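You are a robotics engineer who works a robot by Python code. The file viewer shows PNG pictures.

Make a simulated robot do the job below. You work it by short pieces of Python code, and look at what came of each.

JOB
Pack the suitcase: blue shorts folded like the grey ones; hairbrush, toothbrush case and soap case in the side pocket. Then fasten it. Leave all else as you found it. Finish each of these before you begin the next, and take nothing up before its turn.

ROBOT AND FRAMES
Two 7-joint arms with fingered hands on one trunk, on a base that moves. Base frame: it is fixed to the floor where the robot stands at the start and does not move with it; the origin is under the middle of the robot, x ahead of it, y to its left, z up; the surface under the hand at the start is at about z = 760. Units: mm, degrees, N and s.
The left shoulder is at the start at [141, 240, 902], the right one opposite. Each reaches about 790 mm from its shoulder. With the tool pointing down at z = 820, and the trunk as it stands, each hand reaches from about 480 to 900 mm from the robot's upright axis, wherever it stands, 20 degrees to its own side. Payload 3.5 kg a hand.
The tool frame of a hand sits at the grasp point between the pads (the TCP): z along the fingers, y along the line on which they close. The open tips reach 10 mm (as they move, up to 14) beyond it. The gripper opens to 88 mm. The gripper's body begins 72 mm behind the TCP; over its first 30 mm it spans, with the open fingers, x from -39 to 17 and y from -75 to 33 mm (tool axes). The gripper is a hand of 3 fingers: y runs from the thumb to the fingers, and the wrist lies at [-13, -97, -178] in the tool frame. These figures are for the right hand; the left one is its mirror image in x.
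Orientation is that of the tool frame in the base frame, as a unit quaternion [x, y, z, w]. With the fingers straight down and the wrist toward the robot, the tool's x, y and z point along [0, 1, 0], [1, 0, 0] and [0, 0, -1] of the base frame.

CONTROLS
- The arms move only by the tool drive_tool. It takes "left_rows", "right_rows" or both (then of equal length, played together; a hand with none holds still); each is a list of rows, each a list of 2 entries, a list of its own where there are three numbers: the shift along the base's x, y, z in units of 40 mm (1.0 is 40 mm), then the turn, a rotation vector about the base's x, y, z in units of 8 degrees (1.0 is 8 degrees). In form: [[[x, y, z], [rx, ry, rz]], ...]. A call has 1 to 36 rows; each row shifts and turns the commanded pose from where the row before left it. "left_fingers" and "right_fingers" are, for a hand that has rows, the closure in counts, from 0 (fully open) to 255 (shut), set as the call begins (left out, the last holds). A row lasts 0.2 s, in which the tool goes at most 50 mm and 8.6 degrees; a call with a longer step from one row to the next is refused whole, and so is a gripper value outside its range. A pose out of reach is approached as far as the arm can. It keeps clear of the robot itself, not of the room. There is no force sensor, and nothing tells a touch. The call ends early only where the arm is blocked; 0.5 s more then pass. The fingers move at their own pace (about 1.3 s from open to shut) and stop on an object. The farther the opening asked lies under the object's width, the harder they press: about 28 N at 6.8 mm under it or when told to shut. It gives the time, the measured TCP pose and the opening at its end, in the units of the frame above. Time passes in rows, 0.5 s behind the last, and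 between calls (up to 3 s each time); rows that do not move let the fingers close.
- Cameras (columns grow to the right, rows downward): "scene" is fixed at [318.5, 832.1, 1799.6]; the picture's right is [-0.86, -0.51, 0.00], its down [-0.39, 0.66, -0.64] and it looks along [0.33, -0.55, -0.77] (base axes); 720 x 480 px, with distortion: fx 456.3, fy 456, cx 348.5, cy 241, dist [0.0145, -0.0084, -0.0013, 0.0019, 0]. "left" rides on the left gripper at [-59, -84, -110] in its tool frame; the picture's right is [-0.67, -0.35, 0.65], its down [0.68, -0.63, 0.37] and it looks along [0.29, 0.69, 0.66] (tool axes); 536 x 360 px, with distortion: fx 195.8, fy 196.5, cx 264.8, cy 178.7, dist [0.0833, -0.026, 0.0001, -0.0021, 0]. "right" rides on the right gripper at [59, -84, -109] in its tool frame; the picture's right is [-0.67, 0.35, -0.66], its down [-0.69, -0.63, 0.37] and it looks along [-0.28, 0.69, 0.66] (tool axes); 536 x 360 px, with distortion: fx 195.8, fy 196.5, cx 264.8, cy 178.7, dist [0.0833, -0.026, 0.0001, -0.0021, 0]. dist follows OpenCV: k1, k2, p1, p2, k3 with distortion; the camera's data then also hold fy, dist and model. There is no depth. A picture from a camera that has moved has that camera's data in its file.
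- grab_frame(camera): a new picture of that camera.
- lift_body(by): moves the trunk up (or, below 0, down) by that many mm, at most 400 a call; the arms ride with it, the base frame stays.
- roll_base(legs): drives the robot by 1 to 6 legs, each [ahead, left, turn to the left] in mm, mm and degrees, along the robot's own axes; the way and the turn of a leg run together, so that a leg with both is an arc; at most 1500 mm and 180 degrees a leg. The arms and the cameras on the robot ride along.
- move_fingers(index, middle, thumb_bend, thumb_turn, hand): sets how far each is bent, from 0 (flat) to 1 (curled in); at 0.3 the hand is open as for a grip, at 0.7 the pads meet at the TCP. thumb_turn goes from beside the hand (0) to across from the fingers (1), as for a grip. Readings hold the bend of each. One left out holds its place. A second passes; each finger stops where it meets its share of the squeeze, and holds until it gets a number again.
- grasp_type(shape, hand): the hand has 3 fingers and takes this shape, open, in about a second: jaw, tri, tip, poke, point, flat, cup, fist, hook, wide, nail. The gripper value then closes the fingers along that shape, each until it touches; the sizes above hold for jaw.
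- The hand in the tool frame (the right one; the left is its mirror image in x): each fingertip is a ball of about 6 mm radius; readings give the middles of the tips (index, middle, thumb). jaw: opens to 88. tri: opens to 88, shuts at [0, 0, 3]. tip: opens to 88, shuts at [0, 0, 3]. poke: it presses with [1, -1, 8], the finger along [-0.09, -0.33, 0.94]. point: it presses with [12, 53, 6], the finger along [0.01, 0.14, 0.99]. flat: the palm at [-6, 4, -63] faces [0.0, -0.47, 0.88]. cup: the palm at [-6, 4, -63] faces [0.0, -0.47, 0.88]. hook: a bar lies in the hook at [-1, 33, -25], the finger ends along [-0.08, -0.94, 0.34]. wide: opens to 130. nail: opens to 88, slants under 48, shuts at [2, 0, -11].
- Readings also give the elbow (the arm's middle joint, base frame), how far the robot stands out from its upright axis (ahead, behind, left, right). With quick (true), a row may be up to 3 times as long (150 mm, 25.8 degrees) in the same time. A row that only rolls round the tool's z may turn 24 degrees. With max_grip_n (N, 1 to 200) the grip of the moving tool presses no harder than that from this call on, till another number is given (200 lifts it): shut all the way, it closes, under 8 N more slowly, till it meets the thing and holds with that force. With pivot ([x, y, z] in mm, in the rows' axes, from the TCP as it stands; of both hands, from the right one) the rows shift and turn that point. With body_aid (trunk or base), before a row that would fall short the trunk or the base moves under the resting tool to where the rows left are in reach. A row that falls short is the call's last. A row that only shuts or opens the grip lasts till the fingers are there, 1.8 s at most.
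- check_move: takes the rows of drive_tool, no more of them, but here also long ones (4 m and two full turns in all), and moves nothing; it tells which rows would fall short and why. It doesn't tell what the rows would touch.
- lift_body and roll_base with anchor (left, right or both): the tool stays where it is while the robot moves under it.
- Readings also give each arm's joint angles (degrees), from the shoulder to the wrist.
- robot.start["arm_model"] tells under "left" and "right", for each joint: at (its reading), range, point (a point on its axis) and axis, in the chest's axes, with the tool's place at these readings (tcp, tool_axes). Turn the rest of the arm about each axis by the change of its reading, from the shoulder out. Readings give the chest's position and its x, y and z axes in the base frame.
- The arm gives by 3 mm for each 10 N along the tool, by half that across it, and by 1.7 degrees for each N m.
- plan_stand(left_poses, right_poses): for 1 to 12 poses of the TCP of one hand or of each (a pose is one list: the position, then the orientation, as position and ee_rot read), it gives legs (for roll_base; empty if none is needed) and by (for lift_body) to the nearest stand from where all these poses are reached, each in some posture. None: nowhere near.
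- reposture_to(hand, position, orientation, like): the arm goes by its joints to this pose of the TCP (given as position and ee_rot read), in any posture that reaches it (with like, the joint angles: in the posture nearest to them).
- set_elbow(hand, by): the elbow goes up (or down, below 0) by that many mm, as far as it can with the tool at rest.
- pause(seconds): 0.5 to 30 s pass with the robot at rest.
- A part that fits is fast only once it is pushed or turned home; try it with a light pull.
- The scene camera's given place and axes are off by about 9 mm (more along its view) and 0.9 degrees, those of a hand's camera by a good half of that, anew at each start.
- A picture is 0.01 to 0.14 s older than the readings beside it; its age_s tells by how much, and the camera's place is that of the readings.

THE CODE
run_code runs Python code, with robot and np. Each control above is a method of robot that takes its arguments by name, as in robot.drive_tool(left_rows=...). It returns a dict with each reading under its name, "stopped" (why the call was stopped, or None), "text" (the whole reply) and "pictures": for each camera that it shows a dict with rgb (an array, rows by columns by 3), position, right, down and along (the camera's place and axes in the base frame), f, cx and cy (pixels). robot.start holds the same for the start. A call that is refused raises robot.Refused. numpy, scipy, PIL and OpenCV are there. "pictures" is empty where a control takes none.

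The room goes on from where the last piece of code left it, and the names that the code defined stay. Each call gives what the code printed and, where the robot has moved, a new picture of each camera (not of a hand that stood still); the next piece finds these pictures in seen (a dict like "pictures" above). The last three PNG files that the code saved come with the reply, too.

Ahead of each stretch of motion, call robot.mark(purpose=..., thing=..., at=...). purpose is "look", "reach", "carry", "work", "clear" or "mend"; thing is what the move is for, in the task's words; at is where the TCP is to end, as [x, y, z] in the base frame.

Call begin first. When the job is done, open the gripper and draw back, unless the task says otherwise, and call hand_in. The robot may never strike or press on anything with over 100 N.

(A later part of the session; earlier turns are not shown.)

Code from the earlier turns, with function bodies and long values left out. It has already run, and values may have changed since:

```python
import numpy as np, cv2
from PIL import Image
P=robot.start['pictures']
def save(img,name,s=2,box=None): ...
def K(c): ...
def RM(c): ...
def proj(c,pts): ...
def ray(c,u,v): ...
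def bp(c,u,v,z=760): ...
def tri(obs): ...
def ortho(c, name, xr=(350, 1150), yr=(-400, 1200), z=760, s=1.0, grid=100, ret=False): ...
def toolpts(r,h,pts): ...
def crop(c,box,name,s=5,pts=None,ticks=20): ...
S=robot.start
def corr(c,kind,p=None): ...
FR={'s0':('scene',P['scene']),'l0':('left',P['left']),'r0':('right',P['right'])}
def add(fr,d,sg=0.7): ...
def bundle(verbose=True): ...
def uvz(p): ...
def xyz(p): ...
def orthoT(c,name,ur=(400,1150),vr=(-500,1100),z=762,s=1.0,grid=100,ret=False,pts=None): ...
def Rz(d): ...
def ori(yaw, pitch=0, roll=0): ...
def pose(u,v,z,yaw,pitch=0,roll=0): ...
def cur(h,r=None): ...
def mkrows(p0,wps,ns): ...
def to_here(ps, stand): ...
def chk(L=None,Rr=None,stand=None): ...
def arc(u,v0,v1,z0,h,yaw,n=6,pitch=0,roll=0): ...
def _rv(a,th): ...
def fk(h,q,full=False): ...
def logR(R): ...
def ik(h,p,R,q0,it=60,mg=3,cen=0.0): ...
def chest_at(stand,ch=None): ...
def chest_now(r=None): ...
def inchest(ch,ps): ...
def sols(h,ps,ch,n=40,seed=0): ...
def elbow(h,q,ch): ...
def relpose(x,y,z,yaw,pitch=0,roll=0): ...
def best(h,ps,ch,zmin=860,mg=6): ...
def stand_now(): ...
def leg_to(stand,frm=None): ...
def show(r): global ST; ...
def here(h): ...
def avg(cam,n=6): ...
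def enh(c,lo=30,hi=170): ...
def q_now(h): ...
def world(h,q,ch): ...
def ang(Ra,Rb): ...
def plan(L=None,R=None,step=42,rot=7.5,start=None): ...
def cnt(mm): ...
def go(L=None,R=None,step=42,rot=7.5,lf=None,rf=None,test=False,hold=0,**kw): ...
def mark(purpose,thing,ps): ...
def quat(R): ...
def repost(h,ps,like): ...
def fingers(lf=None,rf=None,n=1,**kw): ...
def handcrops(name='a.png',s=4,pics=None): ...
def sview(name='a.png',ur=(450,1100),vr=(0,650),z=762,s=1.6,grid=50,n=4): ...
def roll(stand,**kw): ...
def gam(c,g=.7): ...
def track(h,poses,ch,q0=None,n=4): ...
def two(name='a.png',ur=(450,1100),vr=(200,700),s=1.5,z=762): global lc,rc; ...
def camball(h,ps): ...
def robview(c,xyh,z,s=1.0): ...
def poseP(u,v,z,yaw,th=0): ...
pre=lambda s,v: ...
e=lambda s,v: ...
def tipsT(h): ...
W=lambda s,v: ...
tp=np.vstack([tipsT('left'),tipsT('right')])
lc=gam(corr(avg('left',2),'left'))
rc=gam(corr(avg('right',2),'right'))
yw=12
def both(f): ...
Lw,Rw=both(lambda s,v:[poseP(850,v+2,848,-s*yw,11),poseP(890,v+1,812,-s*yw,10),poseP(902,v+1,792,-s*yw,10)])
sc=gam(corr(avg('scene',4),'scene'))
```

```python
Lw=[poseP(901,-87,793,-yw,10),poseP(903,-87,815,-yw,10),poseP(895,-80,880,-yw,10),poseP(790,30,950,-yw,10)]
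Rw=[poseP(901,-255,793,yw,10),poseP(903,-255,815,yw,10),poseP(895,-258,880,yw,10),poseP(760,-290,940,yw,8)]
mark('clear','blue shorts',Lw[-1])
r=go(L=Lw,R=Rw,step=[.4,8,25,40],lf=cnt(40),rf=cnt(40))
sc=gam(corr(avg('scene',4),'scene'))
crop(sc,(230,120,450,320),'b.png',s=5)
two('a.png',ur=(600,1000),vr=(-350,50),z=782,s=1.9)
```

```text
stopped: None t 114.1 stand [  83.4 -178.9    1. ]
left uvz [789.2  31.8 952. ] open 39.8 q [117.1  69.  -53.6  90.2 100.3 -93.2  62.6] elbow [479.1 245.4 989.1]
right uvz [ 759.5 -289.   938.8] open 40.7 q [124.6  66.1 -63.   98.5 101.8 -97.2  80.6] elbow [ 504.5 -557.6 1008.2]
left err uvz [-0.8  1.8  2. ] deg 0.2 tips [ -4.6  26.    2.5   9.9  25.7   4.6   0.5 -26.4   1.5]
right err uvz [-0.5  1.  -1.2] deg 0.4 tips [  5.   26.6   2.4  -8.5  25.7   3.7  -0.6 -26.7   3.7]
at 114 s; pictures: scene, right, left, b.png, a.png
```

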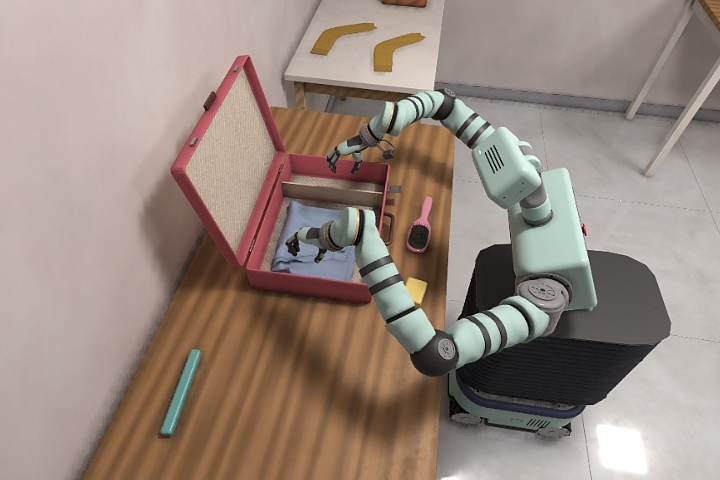

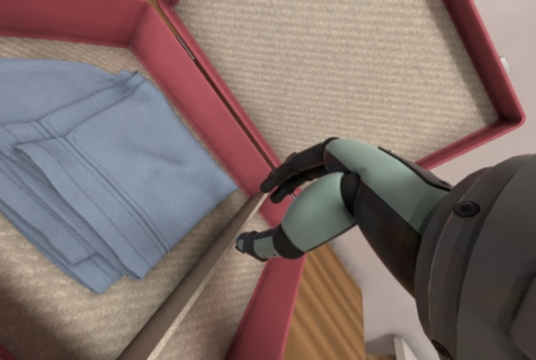

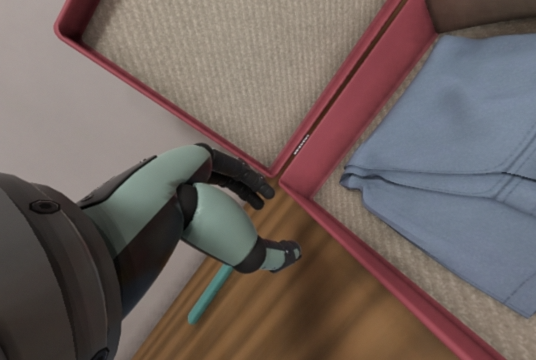

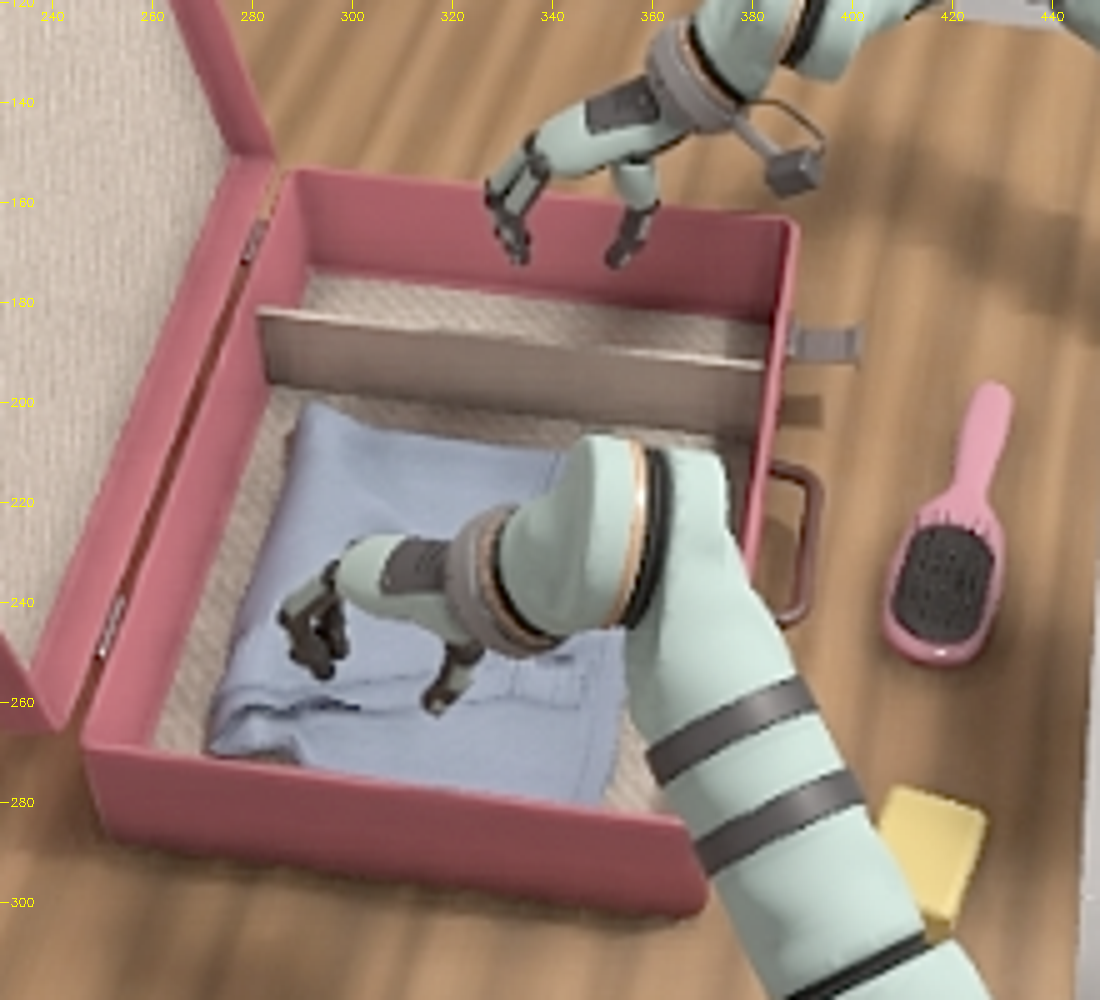

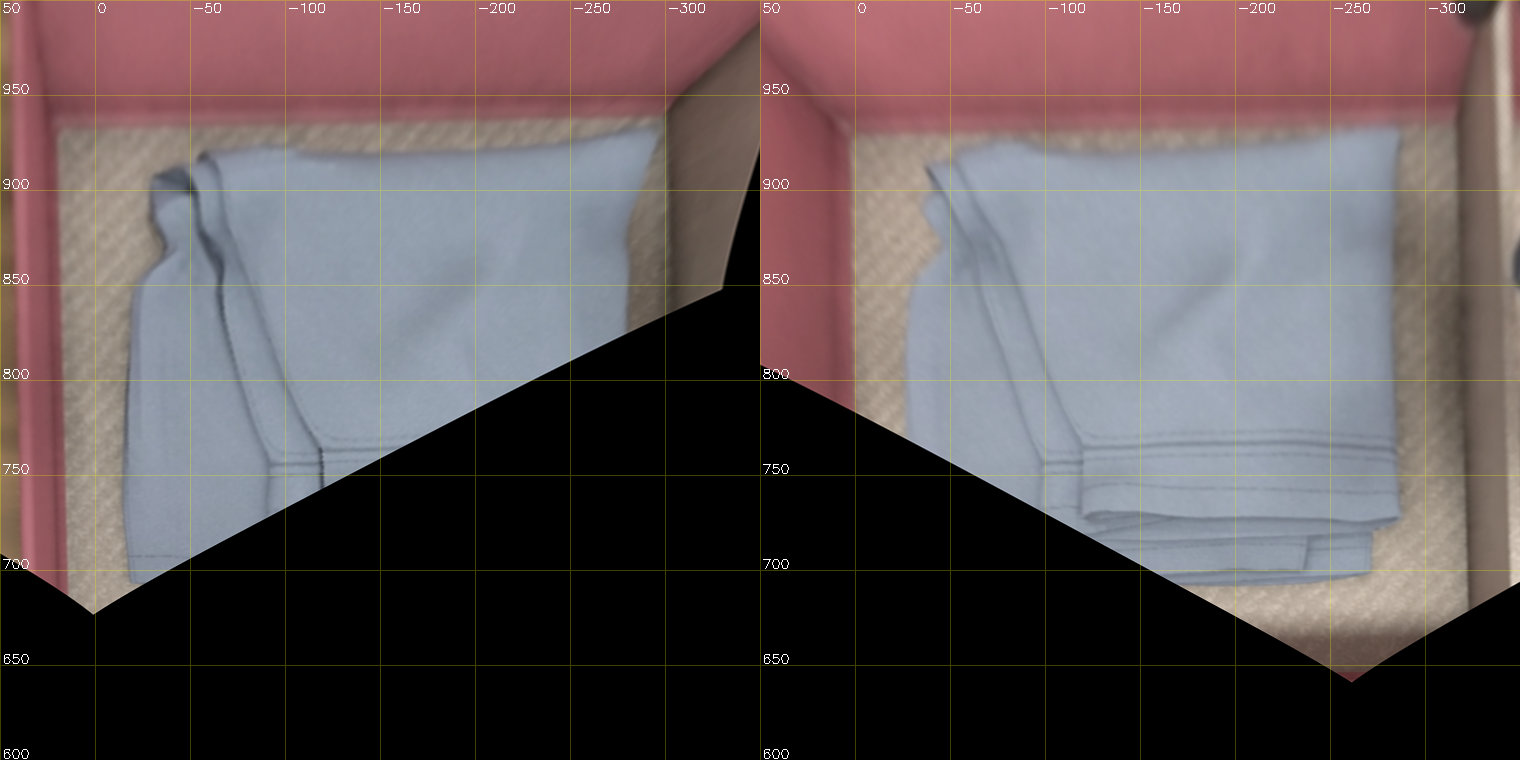

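```python
def planeview(c,o,ex,ey,xr,yr,s=4,grid=20):
    W=int((xr[1]-xr[0])*s);H=int((yr[1]-yr[0])*s)
    X,Y=np.meshgrid(xr[0]+(np.arange(W)+.5)/s,yr[0]+(np.arange(H)+.5)/s)
    uv=proj(c,o+X.ravel()[:,None]*ex+Y.ravel()[:,None]*ey).astype(np.float32)
    im=np.ascontiguousarray(cv2.remap(c['rgb'],uv[:,0].reshape(H,W),uv[:,1].reshape(H,W),cv2.INTER_CUBIC)); ov=im.copy()
    for x in range(int(np.ceil(xr[0]/grid))*grid,int(xr[1])+1,grid):
        k=int((x-xr[0])*s); cv2.line(ov,(k,0),(k,H),(255,255,0),1)
        for q in (im,ov): cv2.putText(q,str(x),(k+2,12),0,.4,(0,0,255),1)
    for y in range(int(np.ceil(yr[0]/grid))*grid,int(yr[1])+1,grid):
        k=int((y-yr[0])*s); cv2.line(ov,(0,k),(W,k),(255,255,0),1)
        for q in (im,ov): cv2.putText(q,str(y),(2,k-2),0,.4,(0,0,255),1)
    return cv2.addWeighted(im,.7,ov,.3,0)
sc=gam(corr(avg('scene',8),'scene'))
p,R=cur('right')
a=planeview(sc,p,R[:,1],R[:,2],(-160,80),(-220,30),s=3)
p0,Rr0=cur('right',S)
b=planeview(gam(corr(P['scene'],'scene')),p0,Rr0[:,1],Rr0[:,2],(-160,80),(-220,30),s=3)
Image.fromarray(np.hstack([a,b])).save('a.png')
r0=gam(corr(P['right'],'right')); s0c=gam(corr(P['scene'],'scene')); l0=gam(corr(P['left'],'left'))
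ims=[orthoT(c,None,ur=(460,600),vr=(-440,40),z=775,s=3,grid=20,ret=True) for c in (s0c,r0,l0)]
Image.fromarray(np.vstack(ims)).save('b.png')
```

```text
at 114 s; pictures: a.png, b.png
```

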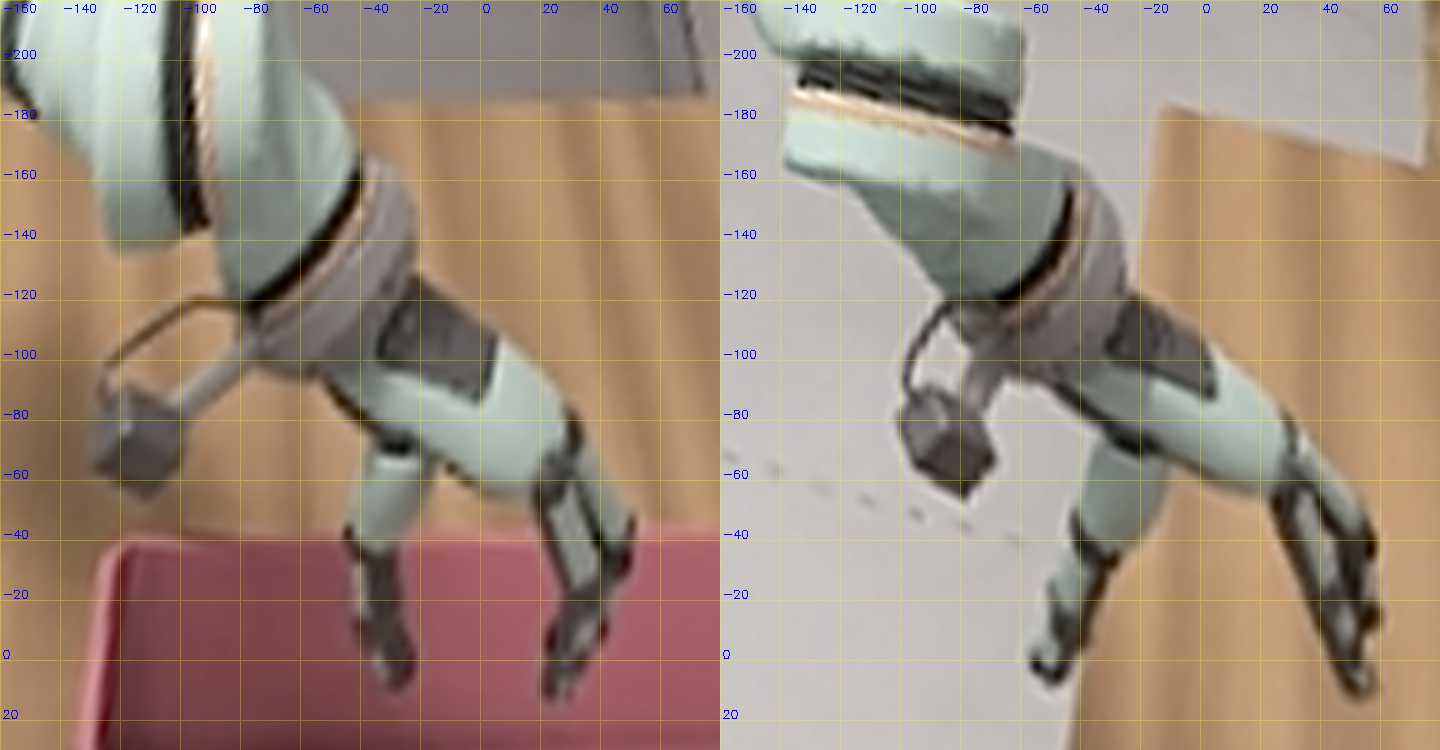

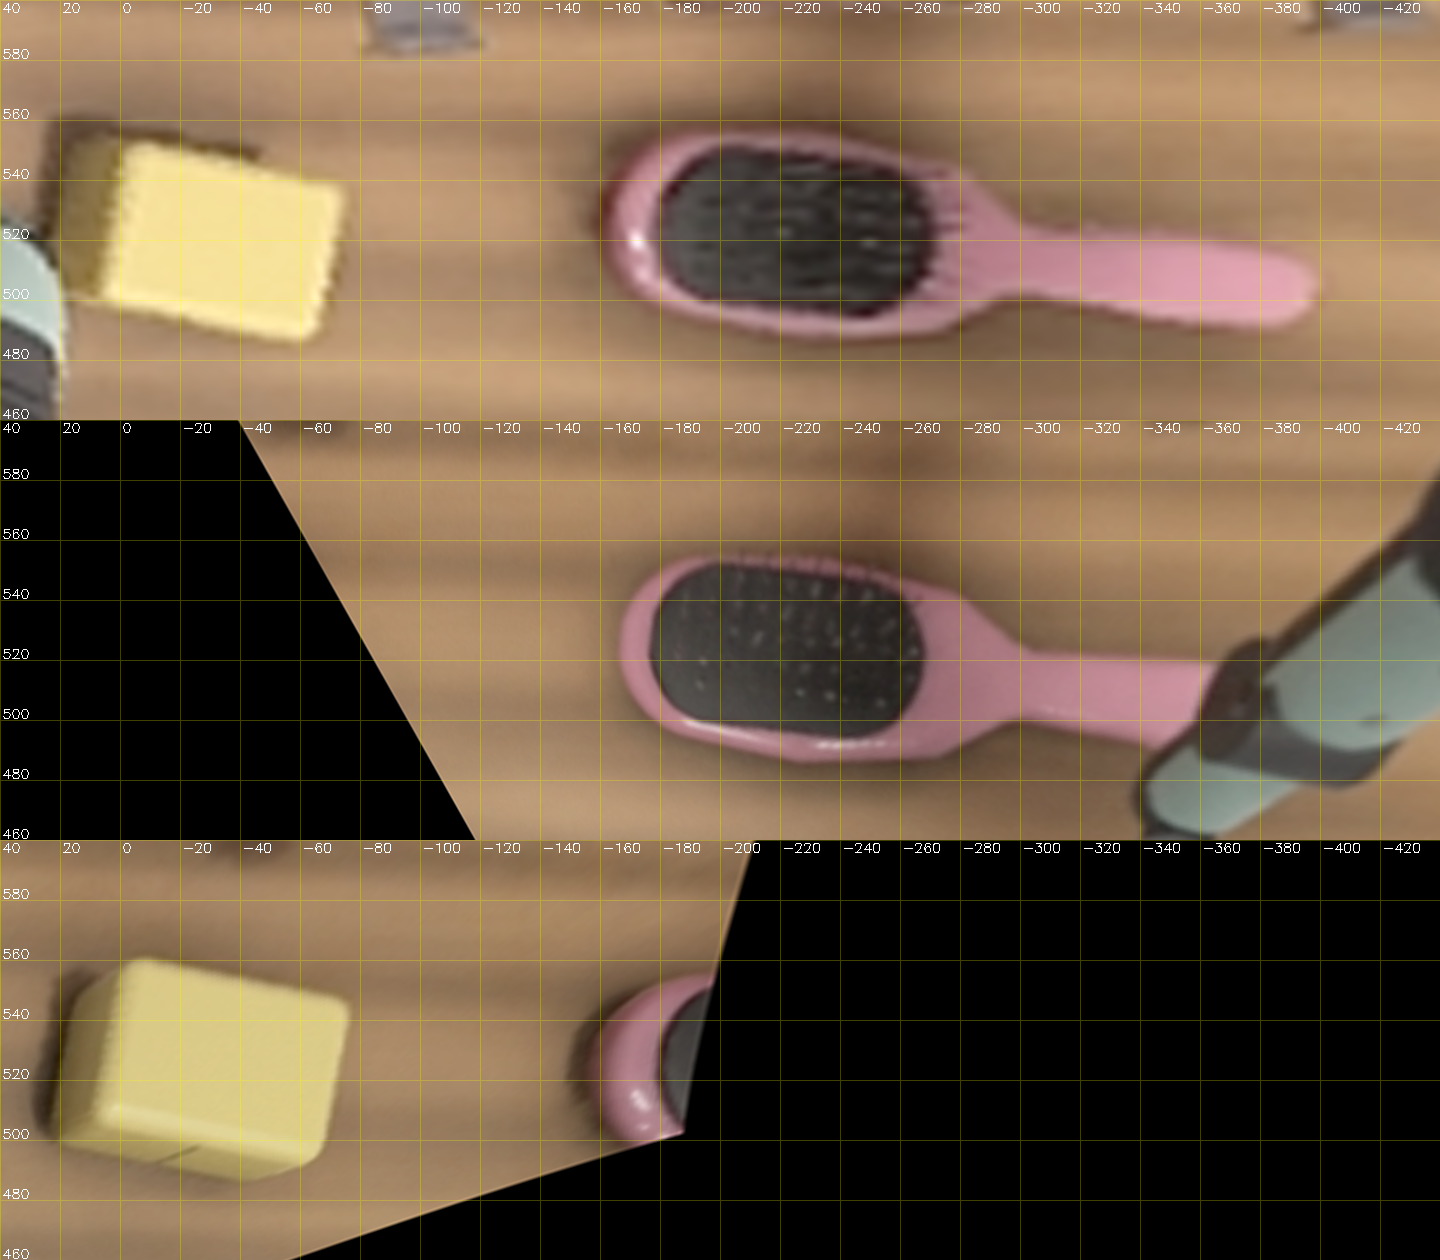

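```python
l5=avg('left',4); r5=avg('right',4); s5=avg('scene',8)
FR['l5']=('left',l5);FR['r5']=('right',r5)
a=orthoT(gam(corr(s5,'scene')),None,ur=(600,1000),vr=(-470,60),z=852,s=1.5,grid=50,ret=True)
b=orthoT(gam(corr(P['scene'],'scene')),None,ur=(600,1000),vr=(-470,60),z=827,s=1.5,grid=50,ret=True)
Image.fromarray(np.hstack([a,b])).save('a.png')
crop(gam(r5),(100,0,536,360),'b.png',s=3.3)
crop(gam(l5),(30,0,470,260),'c.png',s=3.3)
```

```text
at 114 s; pictures: a.png, b.png, c.png
```

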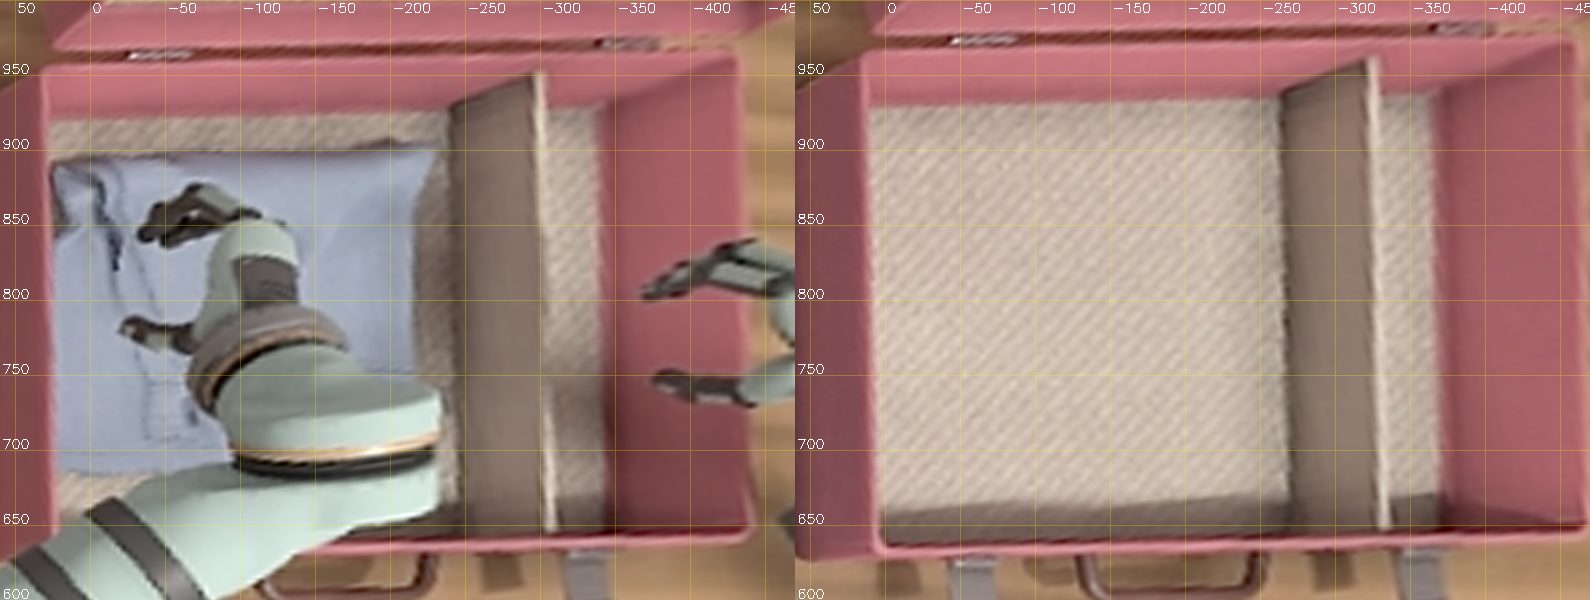

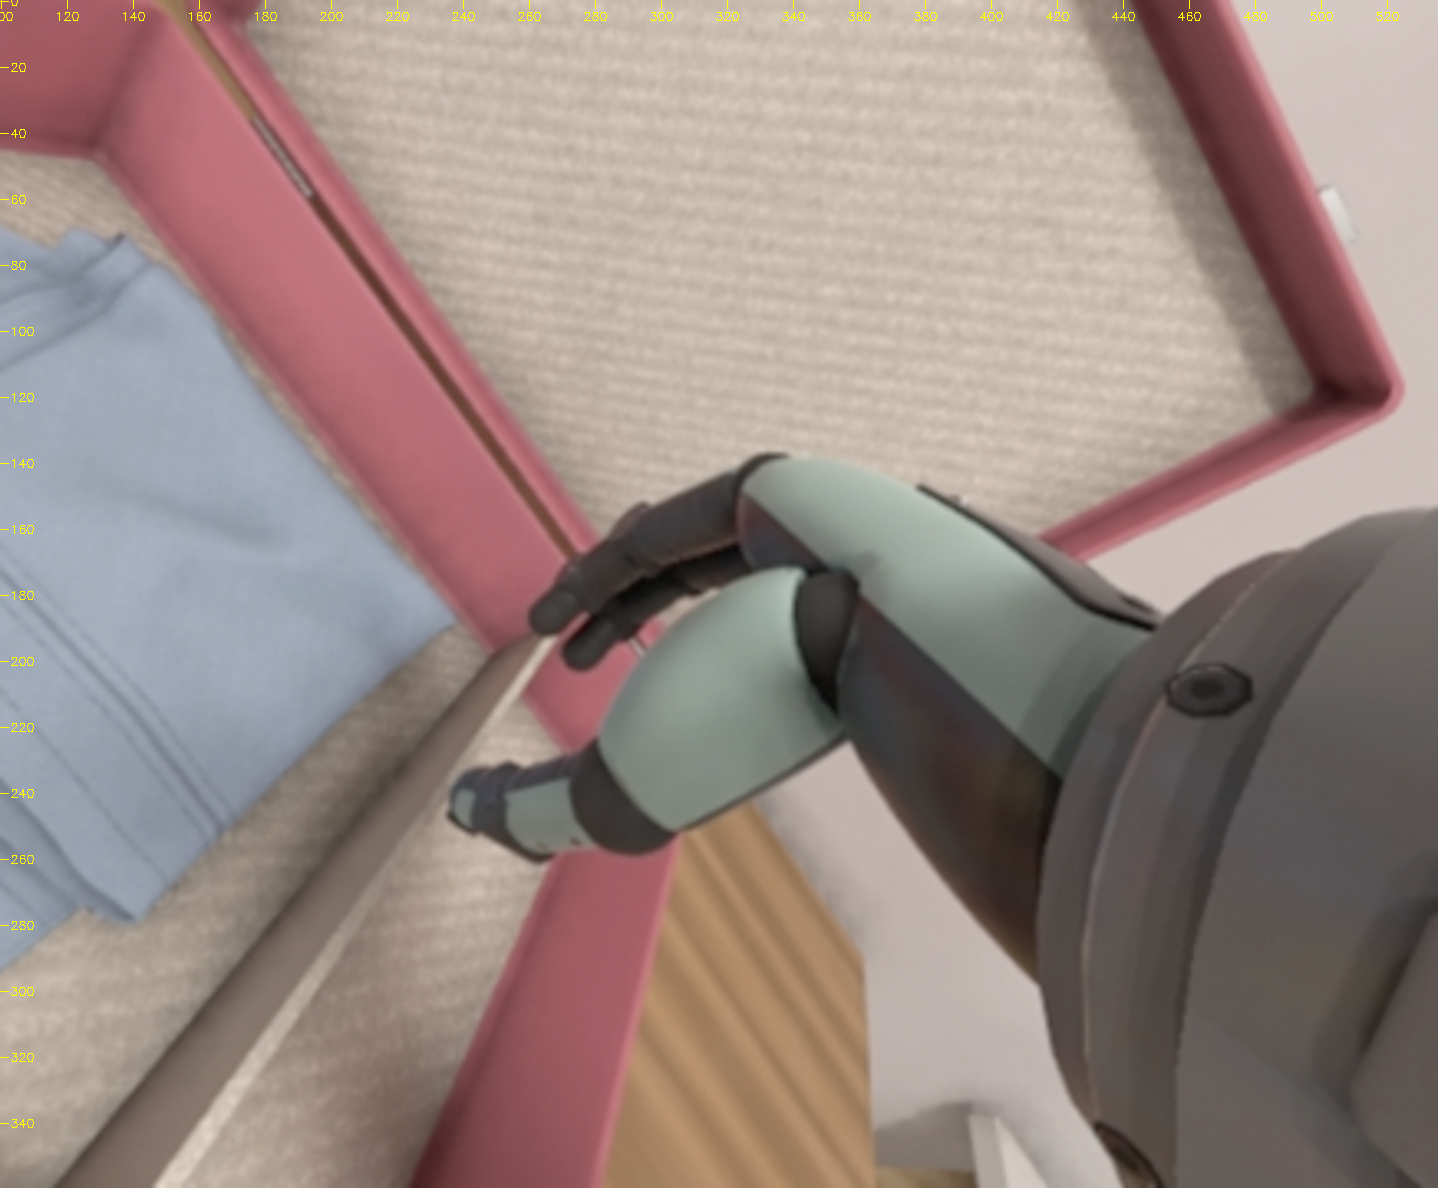

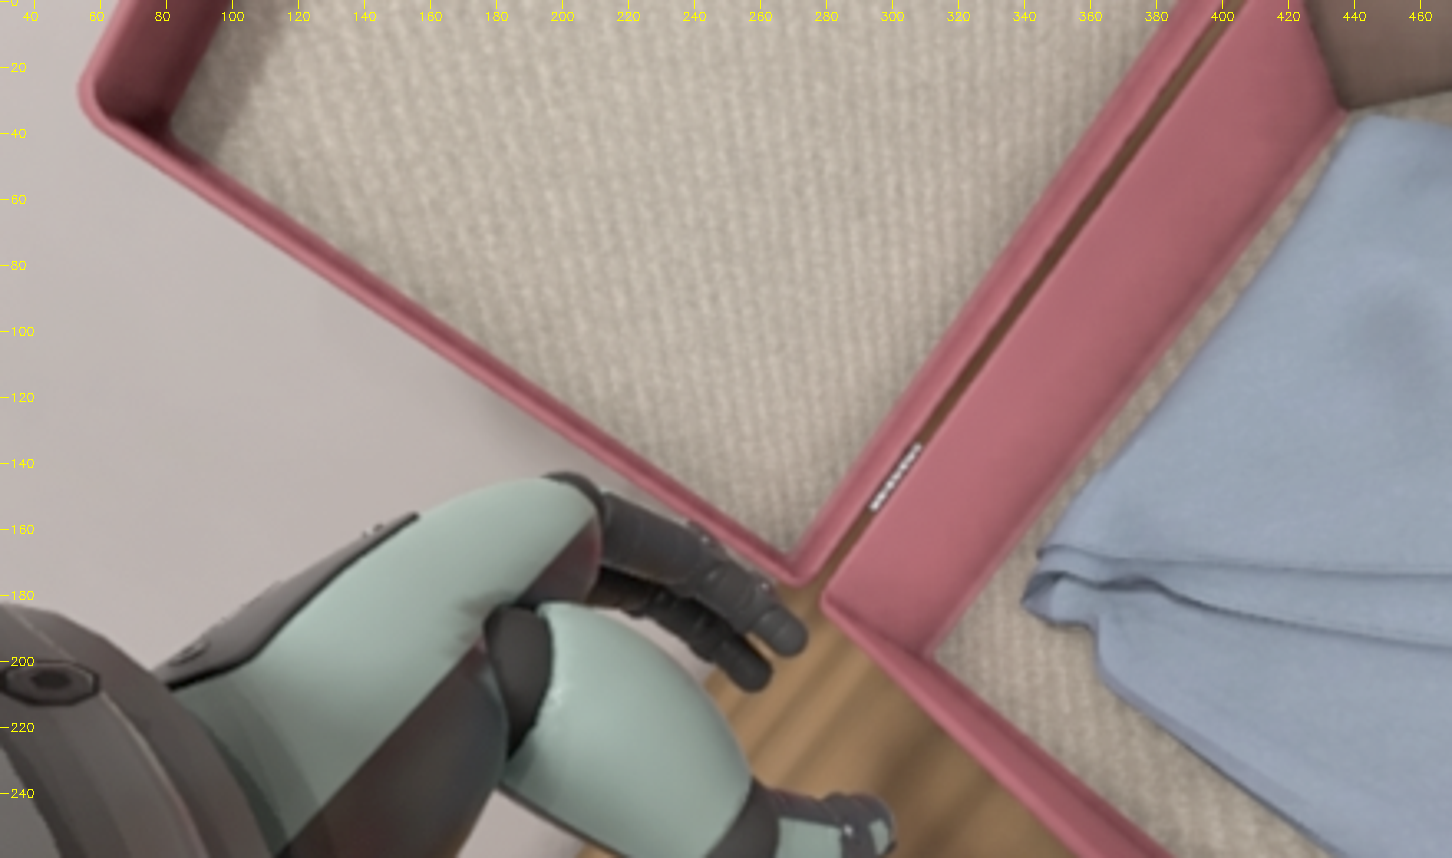

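```python
add('l5',dict(BL=(278.6,181.9),lidBL=(271,177),divB=(437,32.8),hgA=(294,154),hgB=(308.6,134.7),lidTL=(54.4,29.8)),1.)
add('r5',dict(divB=(249.5,197),hgA=(175.9,35.3),hgB=(193.7,59.5),lidTR=(524.3,120.1),catchR=(504.7,64.7)),1.)
add('s0',dict(hgA=(249.5,250.6),hgB=(254.4,238.8),lidTL=(183.5,169),lidTR=(249.3,55.9),catchR=(235.7,67.9)),.8)
PT,so=bundle()
for n,p in PT.items():
    if not n.startswith('T_'): print(n,uvz(p))
SA=1.45; SO=np.array([629.,24.,0])   # suitcase frame: origin front-left outer corner, a backward, b to the left
def suit(p): return xyz(np.asarray(p,float)@Rz(SA).T+SO)
def unsuit(p): return (uvz(p)-SO)@Rz(SA)
for n,p in PT.items():
    if not n.startswith('T_'): print(n,unsuit(p))
```

```text
{'scene': array([ 0.9, -4.7,  1.4,  0.4, -0.9, -0.2]), 'left': array([-5.2, -6. , -4.5,  0.5, -0.3,  0. ]), 'right': array([-0.5,  2.4, -7.2,  0.4,  0.1, -0.1])} zt 762.4758007544217 +- 1.334895543930388 rms 0.5739956731746814
BL [954.2  28.4 848.3]
BR [ 967.4 -434.1  848. ]
FL [629.2  23.4 853.3]
FRt [ 642.7 -438.2  853.6]
catchR [1052.1 -352.8 1177.9]
divB [ 959.8 -320.3  765.8]
divT [ 960.4 -323.2  827.5]
hL [ 631.2 -150.2  805.3]
hR [ 633.  -269.6  804.6]
hgA [962.8 -25.9 850.2]
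hgB [963.7 -67.4 849.6]
inBR [ 962.5 -429.3  763.9]
latLl [581.8 -40.6 839.5]
latLr [585.4 -76.7 835.5]
latRl [ 591.3 -344.8  830.9]
latRr [ 593.2 -377.   830.8]
lidBL [963.1  30.7 860.7]
lidBR [ 977.5 -433.1  855. ]
lidTL [1033.6   27.9 1171.6]
lidTR [1042.8 -431.2 1169.4]
BL [325.2  -3.8 848.3]
BR [ 326.7 -466.5  848. ]
FL [  0.2  -0.7 853.3]
FRt [   2.  -462.4  853.6]
catchR [ 413.4 -387.4 1177.9]
divB [ 322.  -352.5  765.8]
divT [ 322.5 -355.4  827.5]
hL [  -2.2 -174.2  805.3]
hR [  -3.5 -293.6  804.6]
hgA [332.5 -58.4 850.2]
hgB [332.3 -99.8 849.6]
inBR [ 321.9 -461.6  763.9]
latLl [-48.8 -63.3 839.5]
latLr [-46.1 -99.6 835.5]
latRl [ -47.  -367.7  830.9]
latRr [ -46.  -400.   830.8]
lidBL [334.1  -1.8 860.7]
lidBR [ 336.8 -465.8  855. ]
lidTL [ 404.6   -6.4 1171.6]
lidTR [ 402.1 -465.5 1169.4]
at 114 s; pictures: none, as the robot has not moved
```

```python
def poseS(a,b,z,yaw,pitch=0,roll=0): return (suit([a,b,z]),ori(yaw+SA,pitch,roll))
pickB=pose(511,-305,773,-6); placeB=poseS(176,-392,778,-90,-8)
upB=pose(560,-320,900,-25); overB=poseS(165,-392,895,-90,-8)
def okseq(h,seq,stand,zmin=880):
    ch=chest_at(stand); q=best(h,seq[0],ch,zmin)
    if q is None: return None
    qs=[q]
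    for ps in seq[1:]:
        q,ep,er=ik(h,*inchest(ch,ps),q,it=30,mg=5)
        if ep>2 or er>1: return None
        qs.append(q)
    return qs
res=[]
for hd in (-40,-20,0,20):
  for u0 in (0,60,120,160):
    row=''
    for v0 in range(-100,-801,-50):
        st=(u0,v0,hd); ch=chest_at(st)
        sh=ch[0]+ch[1]@np.array([30,239,0.])
        w=placeB[0]+placeB[1]@np.array([13,-97,-178.])
        if np.linalg.norm(w-sh)>592: row+=' '; continue
        qs=okseq('left',[pickB,upB,overB,placeB],st); row+='#' if qs else '.'
    print(hd,u0,row)
```

```text
-40 0    .......     
-40 60 ............   
-40 120 .............. 
-40 160 ...............
-20 0                
-20 60     ........   
-20 120  ............. 
-20 160 ...............
0 0                
0 60                
0 120       .......  
0 160     .......... 
20 0                
20 60                
20 120                
20 160
at 114 s; pictures: none, as the robot has not moved
```

```python
placeR=poseS(150,-396,778,90,8); overR=poseS(155,-396,895,90,8); upR=pose(560,-320,900,20)
for hd in (0,20,40,60):
  for u0 in (0,60,120,160):
    row=''
    for v0 in range(-200,-901,-50):
        st=(u0,v0,hd); ch=chest_at(st)
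        sh=ch[0]+ch[1]@np.array([30,-239,0.])
        w=placeR[0]+placeR[1]@np.array([-13,-97,-178.])
        if np.linalg.norm(w-sh)>592: row+=' '; continue
        qs=okseq('right',[pickB,upR,overR,placeR],st); row+='#' if qs else '.'
    print(hd,u0,row)
print('left pick only, v0 from -100')
for hd in (-30,-15,0):
  for u0 in (-120,-60,0,60,120):
    print(hd,u0,''.join('#' if best('left',pickB,chest_at((u0,v0,hd)),880) is not None else '.' for v0 in range(-100,-801,-50)))
```

```text
0 0                
0 60                
0 120 ....##         
0 160 ......##       
20 0   .#           
20 60 .....###       
20 120 .......###     
20 160 ........###    
40 0 ......###      
40 60 ........###    
40 120 ..........###  
40 160 ..........###  
60 0  ......#.##.   
60 60 ...........#.# 
60 120 ...........####
60 160 ............###
left pick only, v0 from -100
-30 -120 ##############.
-30 -60 ###............
-30 0 ##.........#...
-30 60 ##..........##.
-30 120 .............#.
-15 -120 ###############
-15 -60 ######..#####.#
-15 0 ####.......#...
-15 60 ###.........#.#
-15 120 ##...........#.
0 -120 ###############
0 -60 ###############
0 0 #######...#####
0 60 #####.......###
0 120 ####.........#.
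at 114 s; pictures: none, as the robot has not moved
```

```python
def short(r): return r['text'].split('left fingertips')[0].split('right fingertips')[0].strip()
Lw=[pose(700,-100,930,-10),pose(560,-280,880,-6),pose(511,-305,820,-6),pickB,pose(515,-305,830,-6),pose(560,-300,885,-25),pose(650,-280,900,-60)]
Rp=[pose(700,-480,950,10)]*7
print(short(chk(Lw,Rp)))
for st in [(60,-500,20),(40,-470,20),(20,-520,32),(120,-430,0),(60,-600,40)]:
    Rw=[pose(650,-350,930,10),pose(545,-305,880,-6),pose(511,-305,820,-6),pickB,pose(515,-305,830,-6),pose(560,-320,885,15),pose(680,-370,900,60),overR,placeR]
    print(st,short(chk(None,Rw,st)))
```

```text
every row is in reach
(60, -500, 20) every row is in reach
(40, -470, 20) every row is in reach
(20, -520, 32) every row is in reach
(120, -430, 0) right hand would fall short: row 2, 3, 6, 7 (row 2: the arm would meet the robot's body; short by 45.0 mm and 5.0 degrees; another posture of the arm reaches the last pose; with body_aid the robot looks for a place from which the rows are in reach)
(60, -600, 40) every row is in reach
at 114 s; pictures: scene
```

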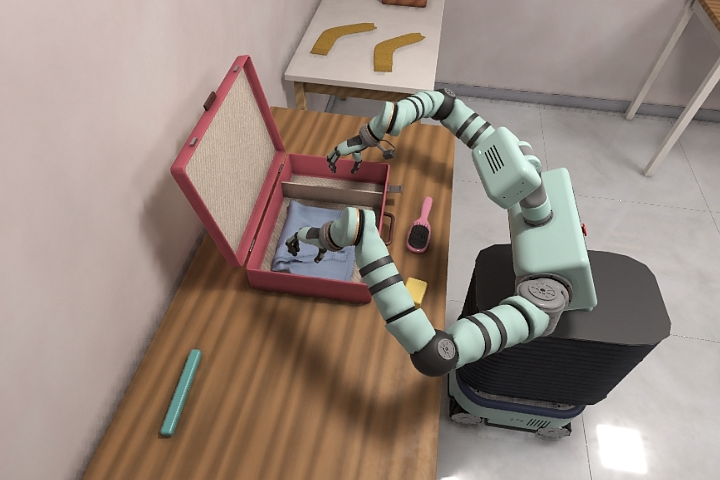

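```python
pickB=pose(512,-309,773,-6)
Lw=[pose(690,-110,935,-9,4),pose(560,-275,885,-6),pose(512,-309,825,-6)]
Rw=[pose(715,-410,950,10,8),pose(650,-510,955,5,8),pose(630,-530,955,5,8)]
mark('reach','hairbrush',pickB)
r=go(L=Lw,R=Rw,step=[44,44,30])
lc=gam(corr(avg('left',3),'left')); tp=tipsT('left'); print(tp)
orthoT(lc,'a.png',ur=(450,590),vr=(-420,-150),z=772,s=5,grid=20,pts=tp)
```

```text
rows [12, 12] left hand would fall short: row 9 (row 9: the arm would meet the robot's body; short by 11.0 mm and 0.0 degrees; another posture of the arm reaches the last pose; with body_aid the robot looks for a place from which the rows are in reach)

Traceback (most recent call last):
  File "code70", line 6, in <module>
    r=go(L=Lw,R=Rw,step=[44,44,30])
  File "code16", line 24, in go
    if not test: raise RuntimeError('not moved')
                 ^^^^^^^^^^^^^^^^^^^^^^^^^^^^^^^
RuntimeError: not moved
at 114 s; pictures: scene
```

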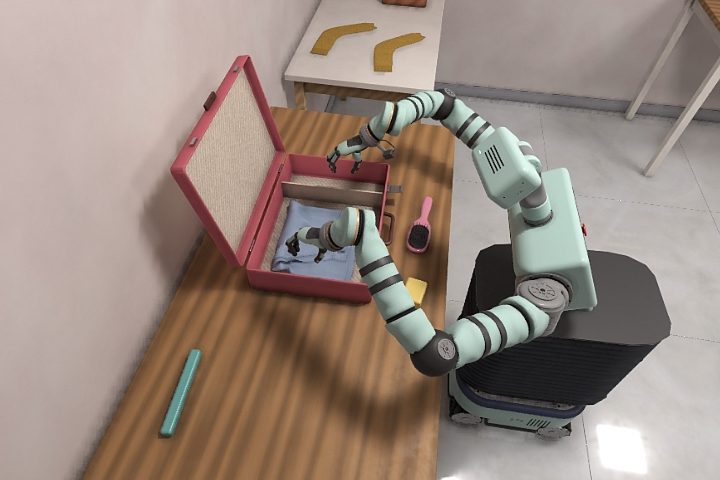

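```python
Lw=[pose(690,-110,915,-9,3),pose(590,-250,878,-8),pose(530,-300,838,-6),pose(512,-309,815,-6)]
Rw=[pose(715,-410,950,10,8),pose(655,-505,955,5,8),pose(630,-530,955,5,8),pose(630,-530,955,5,8)]
r=go(L=Lw,R=Rw,step=[44,44,40,20])
lc=gam(corr(avg('left',3),'left')); tp=tipsT('left'); print(tp)
orthoT(lc,'a.png',ur=(450,590),vr=(-420,-150),z=772,s=5,grid=20,pts=tp)
```

```text
stopped: None t 117.7 stand [  83.5 -179.     1. ]
left uvz [ 510.4 -307.6  815.7] open 39.8 q [ 146.3   20.9  -82.1  110.   114.  -107.9  149.3] elbow [ 506.3  -20.7 1060.5]
right uvz [ 630.5 -527.2  955.2] open 40.7 q [112.3 117.5 -53.5 118.1 121.9 -83.8  56.4] elbow [ 278.5 -689.7 1012.1]
left err uvz [-1.6  1.4  0.7] deg 0.1 tips [ -4.6  26.    2.5   9.9  25.7   4.6   0.5 -26.4   1.5]
right err uvz [0.5 2.8 0.2] deg 0.1 tips [  5.   26.6   2.4  -8.5  25.7   3.7  -0.6 -26.7   3.7]
[[ 535.7 -314.9  813.2]
 [ 537.  -300.5  811. ]
 [ 484.2 -304.3  814.2]]
at 118 s; pictures: scene, right, left, a.png
```

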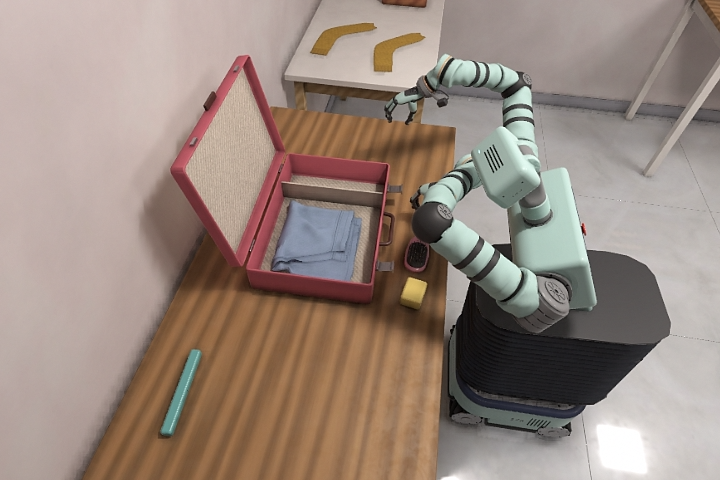

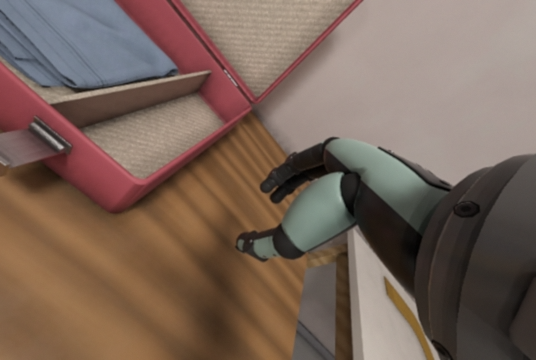

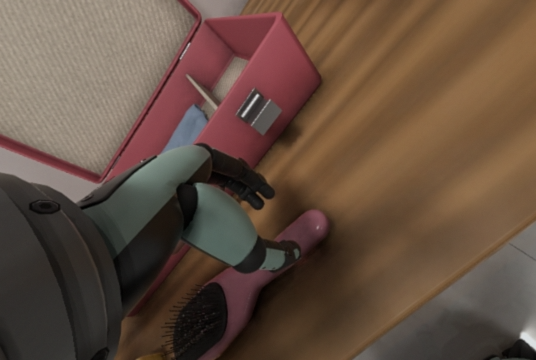

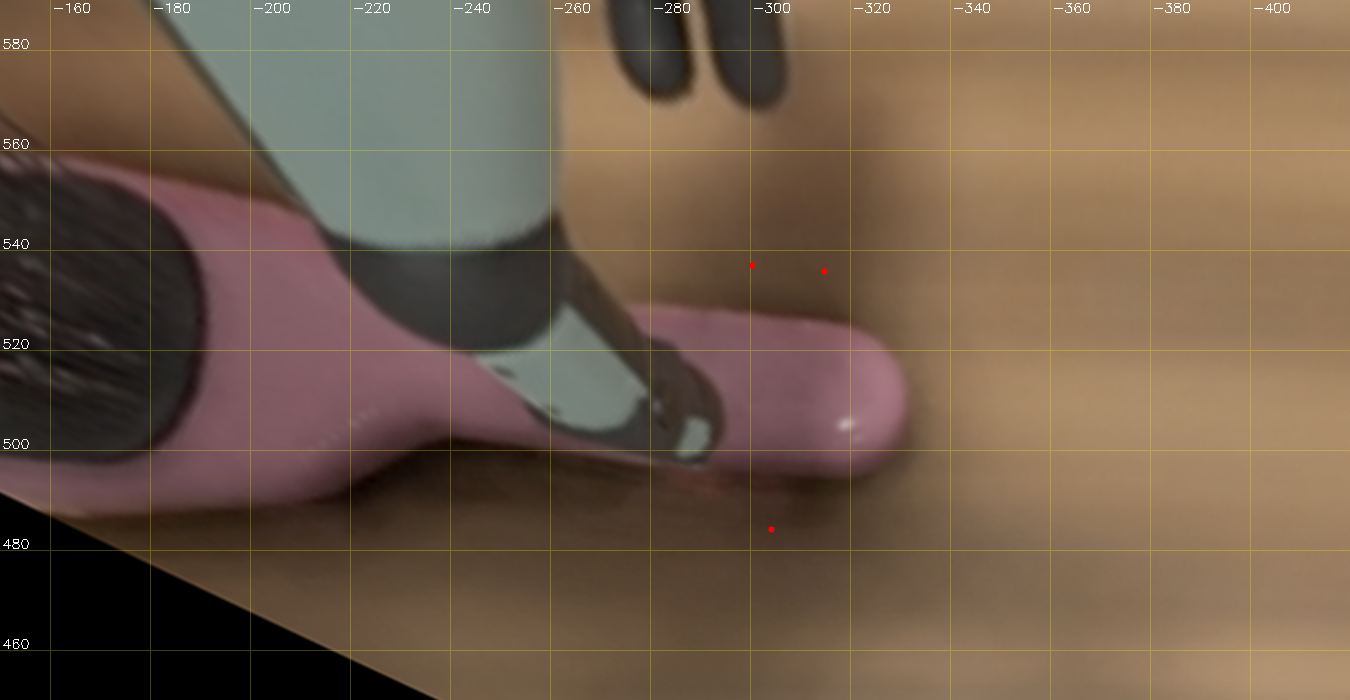

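```python
s6=avg('scene',6)
ims=[]
for c in (P['scene'],s5,s6):
    im=Image.fromarray(gam(c)['rgb']).crop((360,170,460,320)).resize((500,750),Image.BICUBIC); ims.append(np.array(im))
Image.fromarray(np.hstack(ims)).save('a.png')
crop(lc,(130,0,400,360),'b.png',s=3.5)
print(r['text'])
```

```text
t: 117.7
left_position: [584.8, -114.5, 815.7]
left_ee_rot: [0.616, 0.788, -0.001, 0.0]
left_opening: 39.8
left_shape: jaw
left_bend: [0.52, 0.52, 0.51, 1.0]
left_fingertips: [[-4.6, 26.0, 2.5], [9.9, 25.7, 4.6], [0.5, -26.4, 1.5]]
left_joint angles: [146.3, 20.9, -82.1, 110.0, 114.0, -107.9, 149.3]
left_elbow: [482.9, 153.7, 1060.5]
right_position: [772.8, -279.8, 955.2]
right_ee_rot: [0.537, 0.841, 0.059, 0.037]
right_opening: 40.7
right_shape: jaw
right_bend: [0.52, 0.52, 0.52, 1.0]
right_fingertips: [[5.0, 26.6, 2.4], [-8.5, 25.7, 3.7], [-0.6, -26.7, 3.7]]
right_joint angles: [112.3, 117.5, -53.5, 118.1, 121.9, -83.8, 56.4]
right_elbow: [497.6, -552.8, 1012.1]
left joints allow a turn about the tool's z of: [160.0, -30.0]
right joints allow a turn about the tool's z of: [60.0, -60.0]
trunk travel left (down, up): [-25.0, 429.0]
robot x, y, heading: [139.7, -139.6, 21.0]
stands out: [590.0, 254.0, 298.0, 593.0]
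chest position: [246.3, -95.4, 915.9]
chest axes: [[0.8238, 0.3223, -0.4663], [-0.3634, 0.9316, 0.0019], [0.435, 0.1679, 0.8846]]
at 118 s; pictures: a.png, b.png
```

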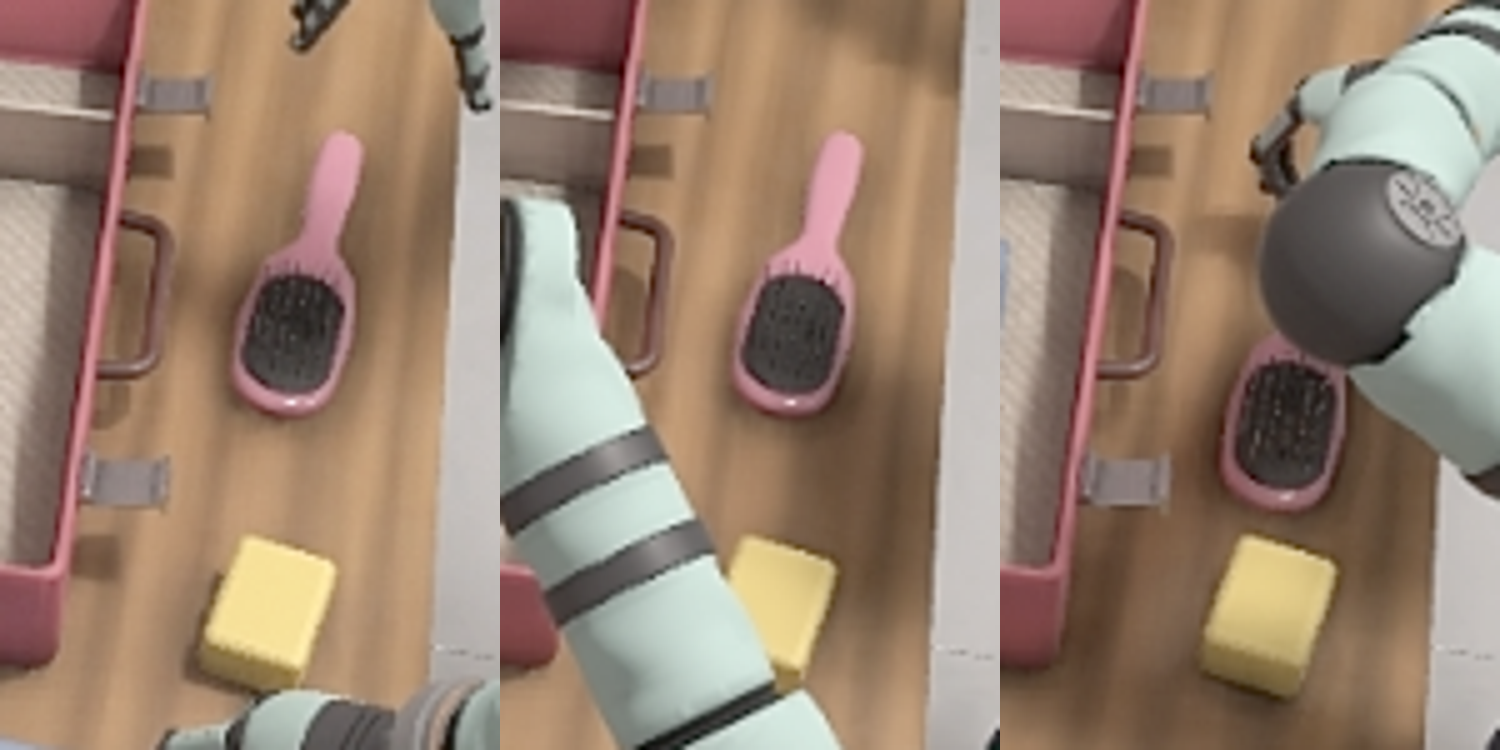

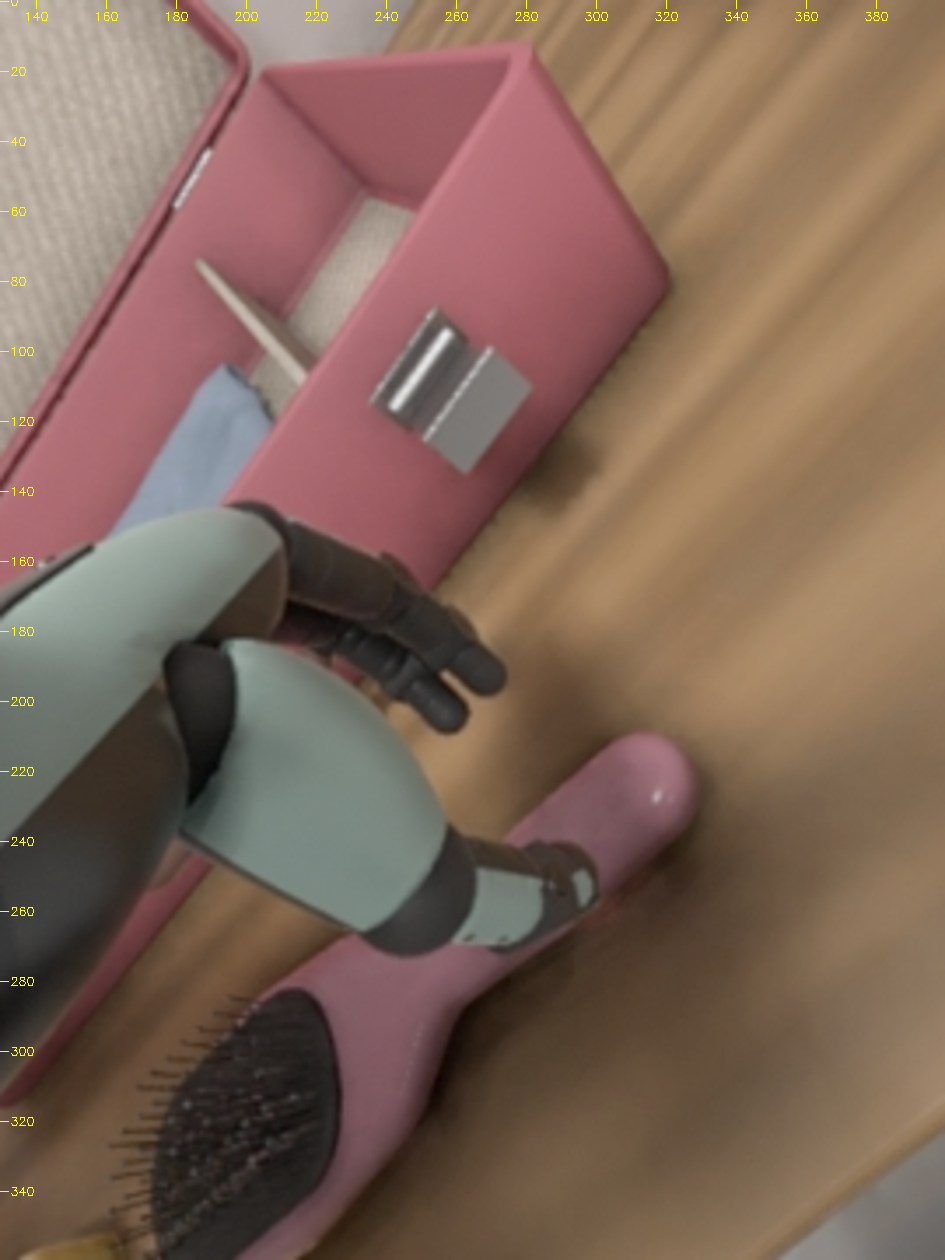

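```python
pickB=pose(515,-244,773,-6)
Lw=[pose(515,-250,805,-6),pose(515,-244,790,-6),pickB]
go(L=Lw+[pose(517,-244,815,-6),pose(545,-250,872,-15),pose(590,-240,895,-30)],test=True)
mark('reach','hairbrush',pickB)
r=go(L=Lw[:2],step=[32,12])
lc=gam(corr(avg('left',3),'left')); tp=tipsT('left'); print(tp)
orthoT(lc,'a.png',ur=(450,590),vr=(-360,-120),z=770,s=5,grid=20,pts=tp)
```

```text
rows [10] left hand would fall short: row 8 (row 8: the arm would meet the robot's body; short by 11.0 mm and 1.0 degrees; another posture of the arm reaches the last pose; with body_aid the robot looks for a place from which the rows are in reach)

stopped: None t 118.9 stand [  83.5 -179.     1. ]
left uvz [ 515.4 -244.3  791.9] open 39.8 q [ 141.7   30.7  -84.6  123.9  109.3 -107.2  152.7] elbow [ 521.7   35.7 1052.6]
right uvz [ 630.6 -527.1  955.2] open 40.7 q [112.3 117.6 -53.6 118.2 121.9 -83.6  56.3] elbow [ 278.5 -689.7 1012.1]
left err uvz [ 0.4 -0.3  1.9] deg 0.3 tips [ -4.6  26.    2.5   9.9  25.7   4.6   0.5 -26.4   1.5]
[[ 540.8 -251.6  789.4]
 [ 542.  -237.2  787.2]
 [ 489.2 -241.1  790.4]]
at 119 s; pictures: scene, left, a.png
```

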